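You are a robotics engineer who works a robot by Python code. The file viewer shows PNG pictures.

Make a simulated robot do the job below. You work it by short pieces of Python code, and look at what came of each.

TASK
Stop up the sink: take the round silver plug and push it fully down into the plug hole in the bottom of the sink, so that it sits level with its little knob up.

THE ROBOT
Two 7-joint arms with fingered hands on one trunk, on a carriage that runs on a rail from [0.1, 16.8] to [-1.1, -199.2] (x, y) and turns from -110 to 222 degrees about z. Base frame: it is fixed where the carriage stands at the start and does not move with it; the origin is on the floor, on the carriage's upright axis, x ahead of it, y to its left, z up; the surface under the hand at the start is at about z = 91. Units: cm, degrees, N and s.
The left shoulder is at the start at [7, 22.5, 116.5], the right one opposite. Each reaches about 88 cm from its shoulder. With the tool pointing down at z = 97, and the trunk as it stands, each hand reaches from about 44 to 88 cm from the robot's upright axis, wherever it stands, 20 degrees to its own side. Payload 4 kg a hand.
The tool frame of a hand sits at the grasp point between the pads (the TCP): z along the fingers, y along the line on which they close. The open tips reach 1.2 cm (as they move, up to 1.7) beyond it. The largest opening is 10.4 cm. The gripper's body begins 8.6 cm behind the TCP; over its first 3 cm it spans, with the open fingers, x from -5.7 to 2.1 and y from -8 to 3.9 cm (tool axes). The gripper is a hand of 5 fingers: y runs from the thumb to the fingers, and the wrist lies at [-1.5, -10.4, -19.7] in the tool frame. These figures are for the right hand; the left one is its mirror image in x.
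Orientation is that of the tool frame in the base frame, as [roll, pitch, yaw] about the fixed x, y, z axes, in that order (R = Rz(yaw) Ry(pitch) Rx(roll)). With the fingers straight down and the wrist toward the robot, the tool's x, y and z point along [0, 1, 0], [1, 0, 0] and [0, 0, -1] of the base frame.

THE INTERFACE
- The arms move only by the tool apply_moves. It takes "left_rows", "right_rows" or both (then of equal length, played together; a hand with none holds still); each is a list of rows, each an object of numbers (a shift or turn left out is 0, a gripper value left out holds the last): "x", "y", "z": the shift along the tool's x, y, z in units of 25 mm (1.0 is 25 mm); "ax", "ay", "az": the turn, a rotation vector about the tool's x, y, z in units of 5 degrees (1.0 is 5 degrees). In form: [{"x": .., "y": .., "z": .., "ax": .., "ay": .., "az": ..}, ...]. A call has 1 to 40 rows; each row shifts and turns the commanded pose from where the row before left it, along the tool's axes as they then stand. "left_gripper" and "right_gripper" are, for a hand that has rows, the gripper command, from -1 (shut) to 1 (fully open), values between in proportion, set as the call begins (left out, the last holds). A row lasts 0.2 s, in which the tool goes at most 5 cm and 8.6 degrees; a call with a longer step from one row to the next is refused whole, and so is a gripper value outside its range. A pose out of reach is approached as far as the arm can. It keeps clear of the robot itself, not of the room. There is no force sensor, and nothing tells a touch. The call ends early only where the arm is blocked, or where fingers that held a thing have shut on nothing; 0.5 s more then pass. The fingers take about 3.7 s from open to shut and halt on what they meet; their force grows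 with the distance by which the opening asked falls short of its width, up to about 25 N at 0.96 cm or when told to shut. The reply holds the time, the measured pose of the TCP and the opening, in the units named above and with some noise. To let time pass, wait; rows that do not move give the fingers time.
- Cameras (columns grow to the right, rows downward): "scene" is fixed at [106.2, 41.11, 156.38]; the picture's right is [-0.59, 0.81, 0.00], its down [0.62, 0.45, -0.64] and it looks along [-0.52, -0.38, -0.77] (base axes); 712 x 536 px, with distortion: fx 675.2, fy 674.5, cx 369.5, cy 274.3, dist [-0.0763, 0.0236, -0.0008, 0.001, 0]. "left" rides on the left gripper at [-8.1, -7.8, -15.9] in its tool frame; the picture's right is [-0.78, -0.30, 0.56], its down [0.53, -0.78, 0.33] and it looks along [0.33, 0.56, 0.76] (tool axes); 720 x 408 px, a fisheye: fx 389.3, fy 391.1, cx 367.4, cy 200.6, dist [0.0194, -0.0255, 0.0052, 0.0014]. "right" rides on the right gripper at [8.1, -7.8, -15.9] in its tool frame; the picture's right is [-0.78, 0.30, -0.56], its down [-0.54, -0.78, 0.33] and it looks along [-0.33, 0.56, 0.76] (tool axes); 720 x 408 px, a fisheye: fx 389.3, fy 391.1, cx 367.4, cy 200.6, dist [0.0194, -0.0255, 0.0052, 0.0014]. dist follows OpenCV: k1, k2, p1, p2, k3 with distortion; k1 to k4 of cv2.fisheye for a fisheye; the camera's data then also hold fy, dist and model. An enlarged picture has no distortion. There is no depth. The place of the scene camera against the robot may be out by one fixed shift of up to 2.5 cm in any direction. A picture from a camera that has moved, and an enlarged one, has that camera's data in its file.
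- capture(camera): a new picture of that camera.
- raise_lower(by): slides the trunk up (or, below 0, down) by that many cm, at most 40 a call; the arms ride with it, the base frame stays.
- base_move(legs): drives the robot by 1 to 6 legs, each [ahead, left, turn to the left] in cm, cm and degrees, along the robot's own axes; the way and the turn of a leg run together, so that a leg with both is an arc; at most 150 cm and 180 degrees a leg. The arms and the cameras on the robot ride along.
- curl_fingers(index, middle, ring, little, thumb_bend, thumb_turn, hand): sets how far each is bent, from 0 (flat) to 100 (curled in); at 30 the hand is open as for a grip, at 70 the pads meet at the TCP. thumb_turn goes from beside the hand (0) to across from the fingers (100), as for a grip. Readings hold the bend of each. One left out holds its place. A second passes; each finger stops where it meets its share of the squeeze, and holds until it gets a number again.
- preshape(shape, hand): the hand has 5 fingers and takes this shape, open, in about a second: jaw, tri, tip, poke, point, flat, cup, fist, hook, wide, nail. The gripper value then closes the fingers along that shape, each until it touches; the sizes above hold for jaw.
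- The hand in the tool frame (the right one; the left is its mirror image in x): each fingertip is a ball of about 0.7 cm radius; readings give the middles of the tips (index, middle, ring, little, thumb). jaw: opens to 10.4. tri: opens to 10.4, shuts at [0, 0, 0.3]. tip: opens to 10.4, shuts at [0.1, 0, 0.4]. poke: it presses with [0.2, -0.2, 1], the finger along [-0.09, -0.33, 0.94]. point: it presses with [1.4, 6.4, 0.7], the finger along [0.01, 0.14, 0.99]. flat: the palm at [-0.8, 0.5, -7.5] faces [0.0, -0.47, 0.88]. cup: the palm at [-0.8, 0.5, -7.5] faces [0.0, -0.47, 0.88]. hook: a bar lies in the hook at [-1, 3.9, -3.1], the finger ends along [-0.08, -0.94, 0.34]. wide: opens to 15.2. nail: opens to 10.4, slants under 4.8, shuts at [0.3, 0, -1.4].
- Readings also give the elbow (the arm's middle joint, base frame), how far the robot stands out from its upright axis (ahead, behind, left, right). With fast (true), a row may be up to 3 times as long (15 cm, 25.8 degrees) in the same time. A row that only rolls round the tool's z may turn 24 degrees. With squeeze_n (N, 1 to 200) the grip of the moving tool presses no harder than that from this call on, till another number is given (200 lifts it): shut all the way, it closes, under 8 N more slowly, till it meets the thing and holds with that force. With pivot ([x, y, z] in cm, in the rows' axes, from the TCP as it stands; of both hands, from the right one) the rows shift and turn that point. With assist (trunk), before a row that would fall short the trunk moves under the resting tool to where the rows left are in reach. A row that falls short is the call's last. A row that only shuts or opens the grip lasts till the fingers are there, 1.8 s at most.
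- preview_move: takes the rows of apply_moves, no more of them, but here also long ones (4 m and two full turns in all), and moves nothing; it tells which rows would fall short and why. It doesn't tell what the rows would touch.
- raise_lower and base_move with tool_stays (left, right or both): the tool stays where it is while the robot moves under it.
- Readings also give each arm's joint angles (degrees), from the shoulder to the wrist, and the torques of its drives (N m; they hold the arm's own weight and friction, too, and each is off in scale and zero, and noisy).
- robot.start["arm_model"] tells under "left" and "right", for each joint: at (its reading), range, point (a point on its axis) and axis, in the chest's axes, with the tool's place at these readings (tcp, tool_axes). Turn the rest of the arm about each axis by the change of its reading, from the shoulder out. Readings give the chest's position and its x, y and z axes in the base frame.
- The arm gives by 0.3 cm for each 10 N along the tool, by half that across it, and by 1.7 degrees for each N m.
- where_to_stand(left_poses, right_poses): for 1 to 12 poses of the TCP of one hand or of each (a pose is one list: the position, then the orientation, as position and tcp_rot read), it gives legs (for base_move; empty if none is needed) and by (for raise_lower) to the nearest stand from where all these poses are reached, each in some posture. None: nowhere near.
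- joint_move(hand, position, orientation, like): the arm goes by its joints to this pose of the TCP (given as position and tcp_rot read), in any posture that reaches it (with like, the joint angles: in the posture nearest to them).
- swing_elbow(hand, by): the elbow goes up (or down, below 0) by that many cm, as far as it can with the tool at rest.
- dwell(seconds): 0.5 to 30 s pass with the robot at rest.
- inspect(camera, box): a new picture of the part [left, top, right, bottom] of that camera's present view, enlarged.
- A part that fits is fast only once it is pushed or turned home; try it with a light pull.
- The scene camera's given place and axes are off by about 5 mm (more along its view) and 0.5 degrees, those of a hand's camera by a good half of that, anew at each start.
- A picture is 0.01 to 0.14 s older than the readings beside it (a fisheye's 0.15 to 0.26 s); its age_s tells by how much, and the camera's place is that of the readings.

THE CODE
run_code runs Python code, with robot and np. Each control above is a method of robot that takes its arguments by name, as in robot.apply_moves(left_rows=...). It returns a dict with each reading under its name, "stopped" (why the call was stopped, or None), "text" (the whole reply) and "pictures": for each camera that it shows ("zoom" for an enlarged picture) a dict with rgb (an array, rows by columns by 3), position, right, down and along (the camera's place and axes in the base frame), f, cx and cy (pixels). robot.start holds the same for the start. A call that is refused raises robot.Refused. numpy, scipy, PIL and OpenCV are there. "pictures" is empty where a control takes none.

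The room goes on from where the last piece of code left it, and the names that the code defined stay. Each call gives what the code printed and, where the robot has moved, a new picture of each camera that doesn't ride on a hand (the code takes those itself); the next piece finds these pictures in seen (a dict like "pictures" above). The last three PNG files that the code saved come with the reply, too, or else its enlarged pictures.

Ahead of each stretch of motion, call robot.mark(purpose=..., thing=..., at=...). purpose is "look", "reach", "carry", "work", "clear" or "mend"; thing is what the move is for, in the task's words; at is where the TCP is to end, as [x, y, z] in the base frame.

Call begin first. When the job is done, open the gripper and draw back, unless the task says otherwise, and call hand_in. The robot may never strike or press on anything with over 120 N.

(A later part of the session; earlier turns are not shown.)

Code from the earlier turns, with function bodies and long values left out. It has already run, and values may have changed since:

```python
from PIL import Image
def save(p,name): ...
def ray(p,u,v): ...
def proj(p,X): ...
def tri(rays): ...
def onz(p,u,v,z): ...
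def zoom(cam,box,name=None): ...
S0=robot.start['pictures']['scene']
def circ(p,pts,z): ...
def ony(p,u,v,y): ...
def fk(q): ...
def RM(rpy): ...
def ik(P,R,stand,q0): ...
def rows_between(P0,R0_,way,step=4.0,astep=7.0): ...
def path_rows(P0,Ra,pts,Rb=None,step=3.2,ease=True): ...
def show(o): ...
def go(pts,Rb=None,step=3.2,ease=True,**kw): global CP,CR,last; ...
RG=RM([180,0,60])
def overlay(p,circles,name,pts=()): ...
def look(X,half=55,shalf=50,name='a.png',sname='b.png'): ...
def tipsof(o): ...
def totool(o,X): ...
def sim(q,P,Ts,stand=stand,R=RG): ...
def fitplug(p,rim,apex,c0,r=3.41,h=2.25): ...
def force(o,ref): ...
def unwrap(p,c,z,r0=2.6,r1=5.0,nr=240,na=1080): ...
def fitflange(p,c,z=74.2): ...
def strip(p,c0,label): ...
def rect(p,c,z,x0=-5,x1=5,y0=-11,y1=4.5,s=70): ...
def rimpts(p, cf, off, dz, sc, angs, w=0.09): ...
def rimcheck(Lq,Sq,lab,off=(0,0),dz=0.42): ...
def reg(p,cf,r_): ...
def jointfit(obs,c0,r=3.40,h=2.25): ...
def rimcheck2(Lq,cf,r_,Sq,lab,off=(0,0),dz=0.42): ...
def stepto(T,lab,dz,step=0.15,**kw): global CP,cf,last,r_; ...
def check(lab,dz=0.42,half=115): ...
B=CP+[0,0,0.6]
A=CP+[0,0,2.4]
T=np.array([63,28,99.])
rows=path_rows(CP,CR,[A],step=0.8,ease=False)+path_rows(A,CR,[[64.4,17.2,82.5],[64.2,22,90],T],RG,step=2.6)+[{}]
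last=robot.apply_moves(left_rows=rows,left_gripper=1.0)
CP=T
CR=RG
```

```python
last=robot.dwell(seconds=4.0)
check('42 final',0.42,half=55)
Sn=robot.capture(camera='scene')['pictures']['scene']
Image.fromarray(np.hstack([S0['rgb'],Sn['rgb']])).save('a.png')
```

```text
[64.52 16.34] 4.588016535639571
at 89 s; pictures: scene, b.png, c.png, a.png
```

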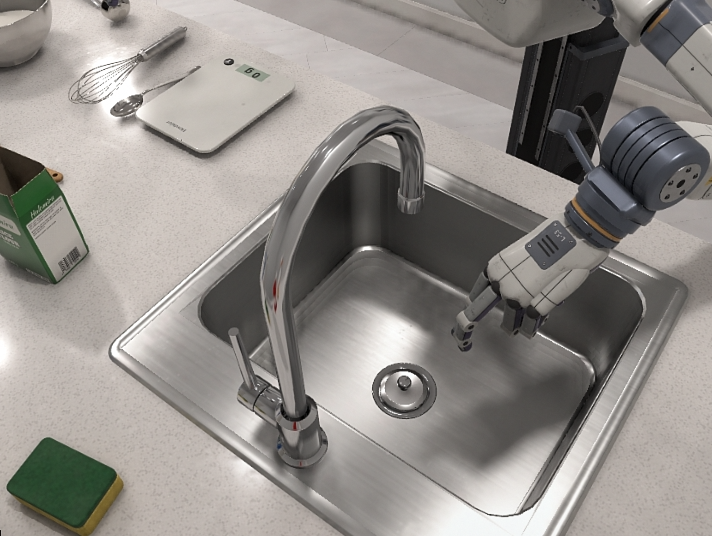

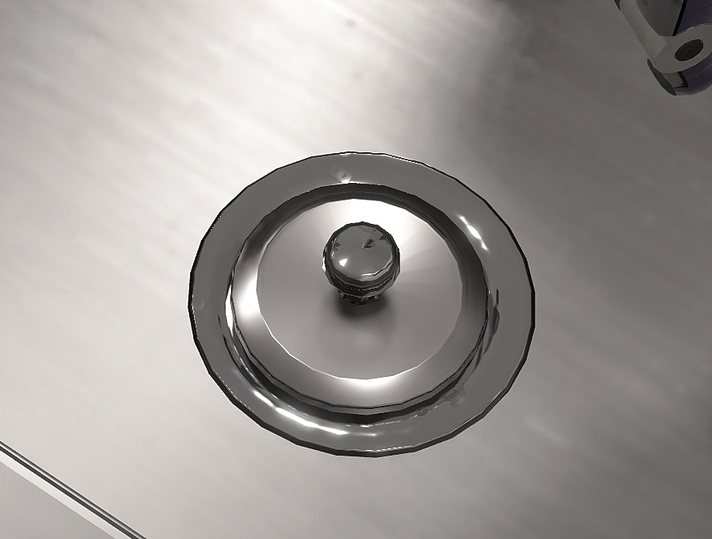

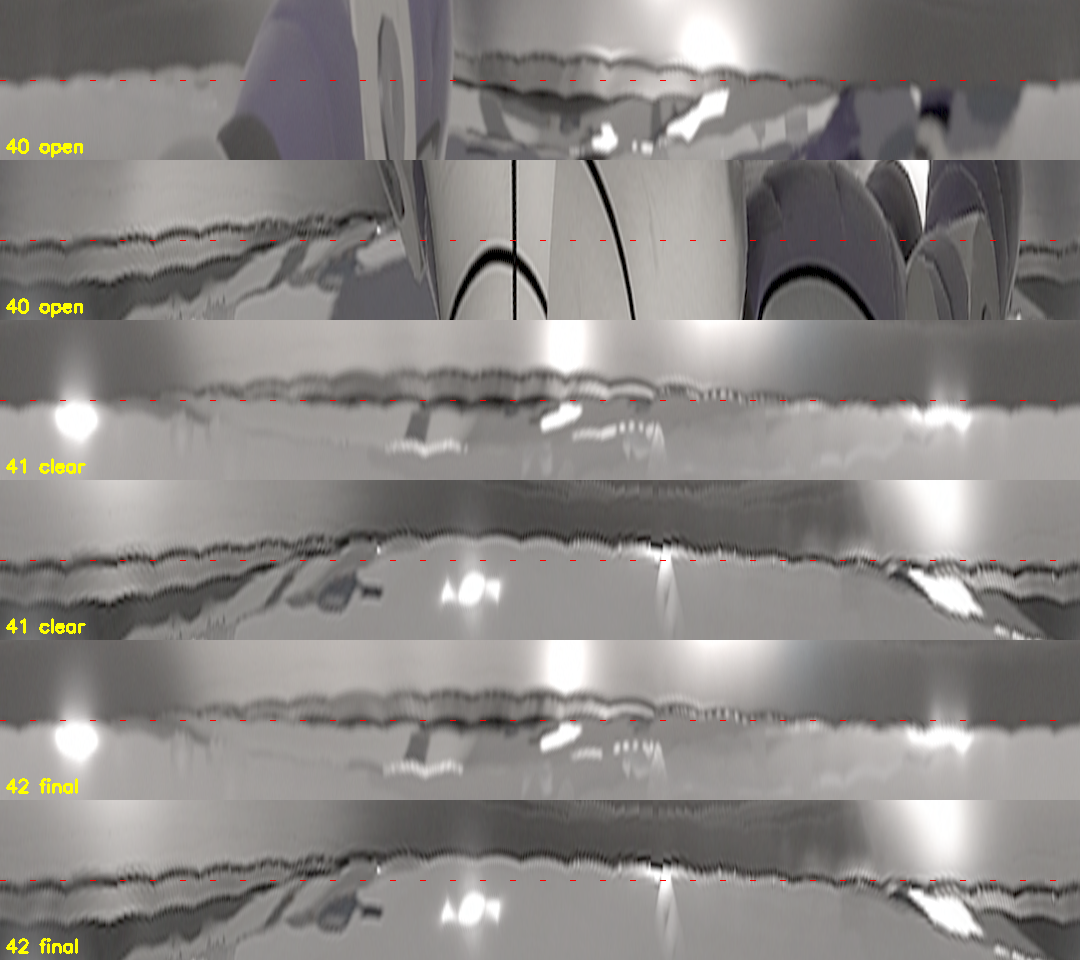

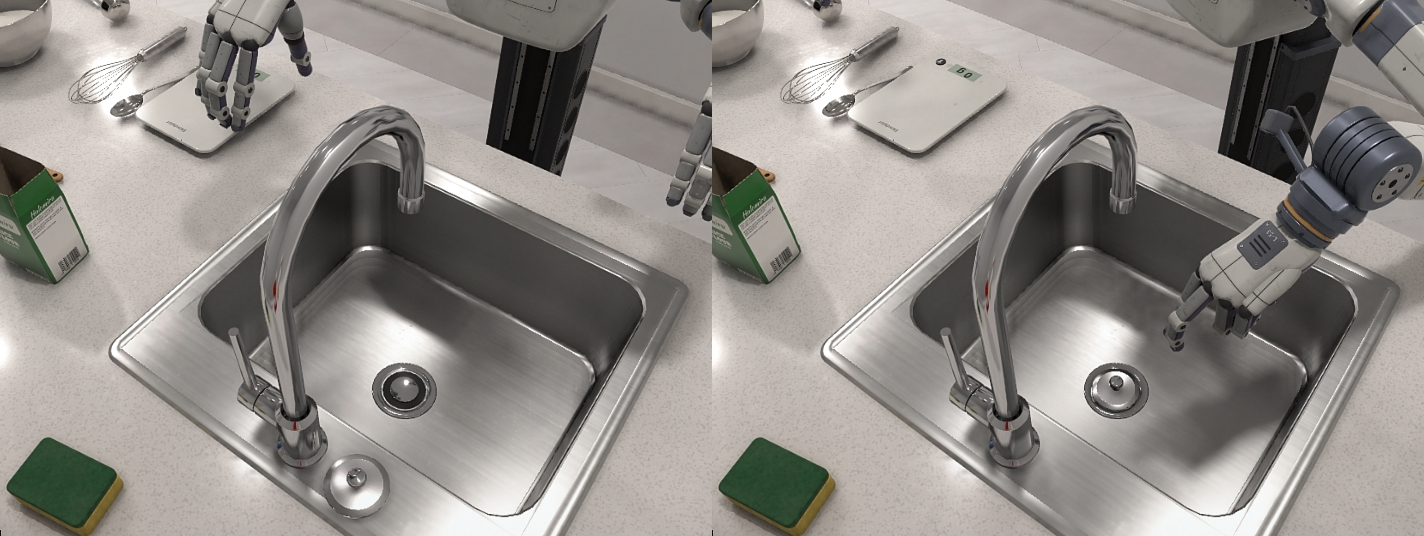

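Request:
hand_in()

```text
Handed in.
```

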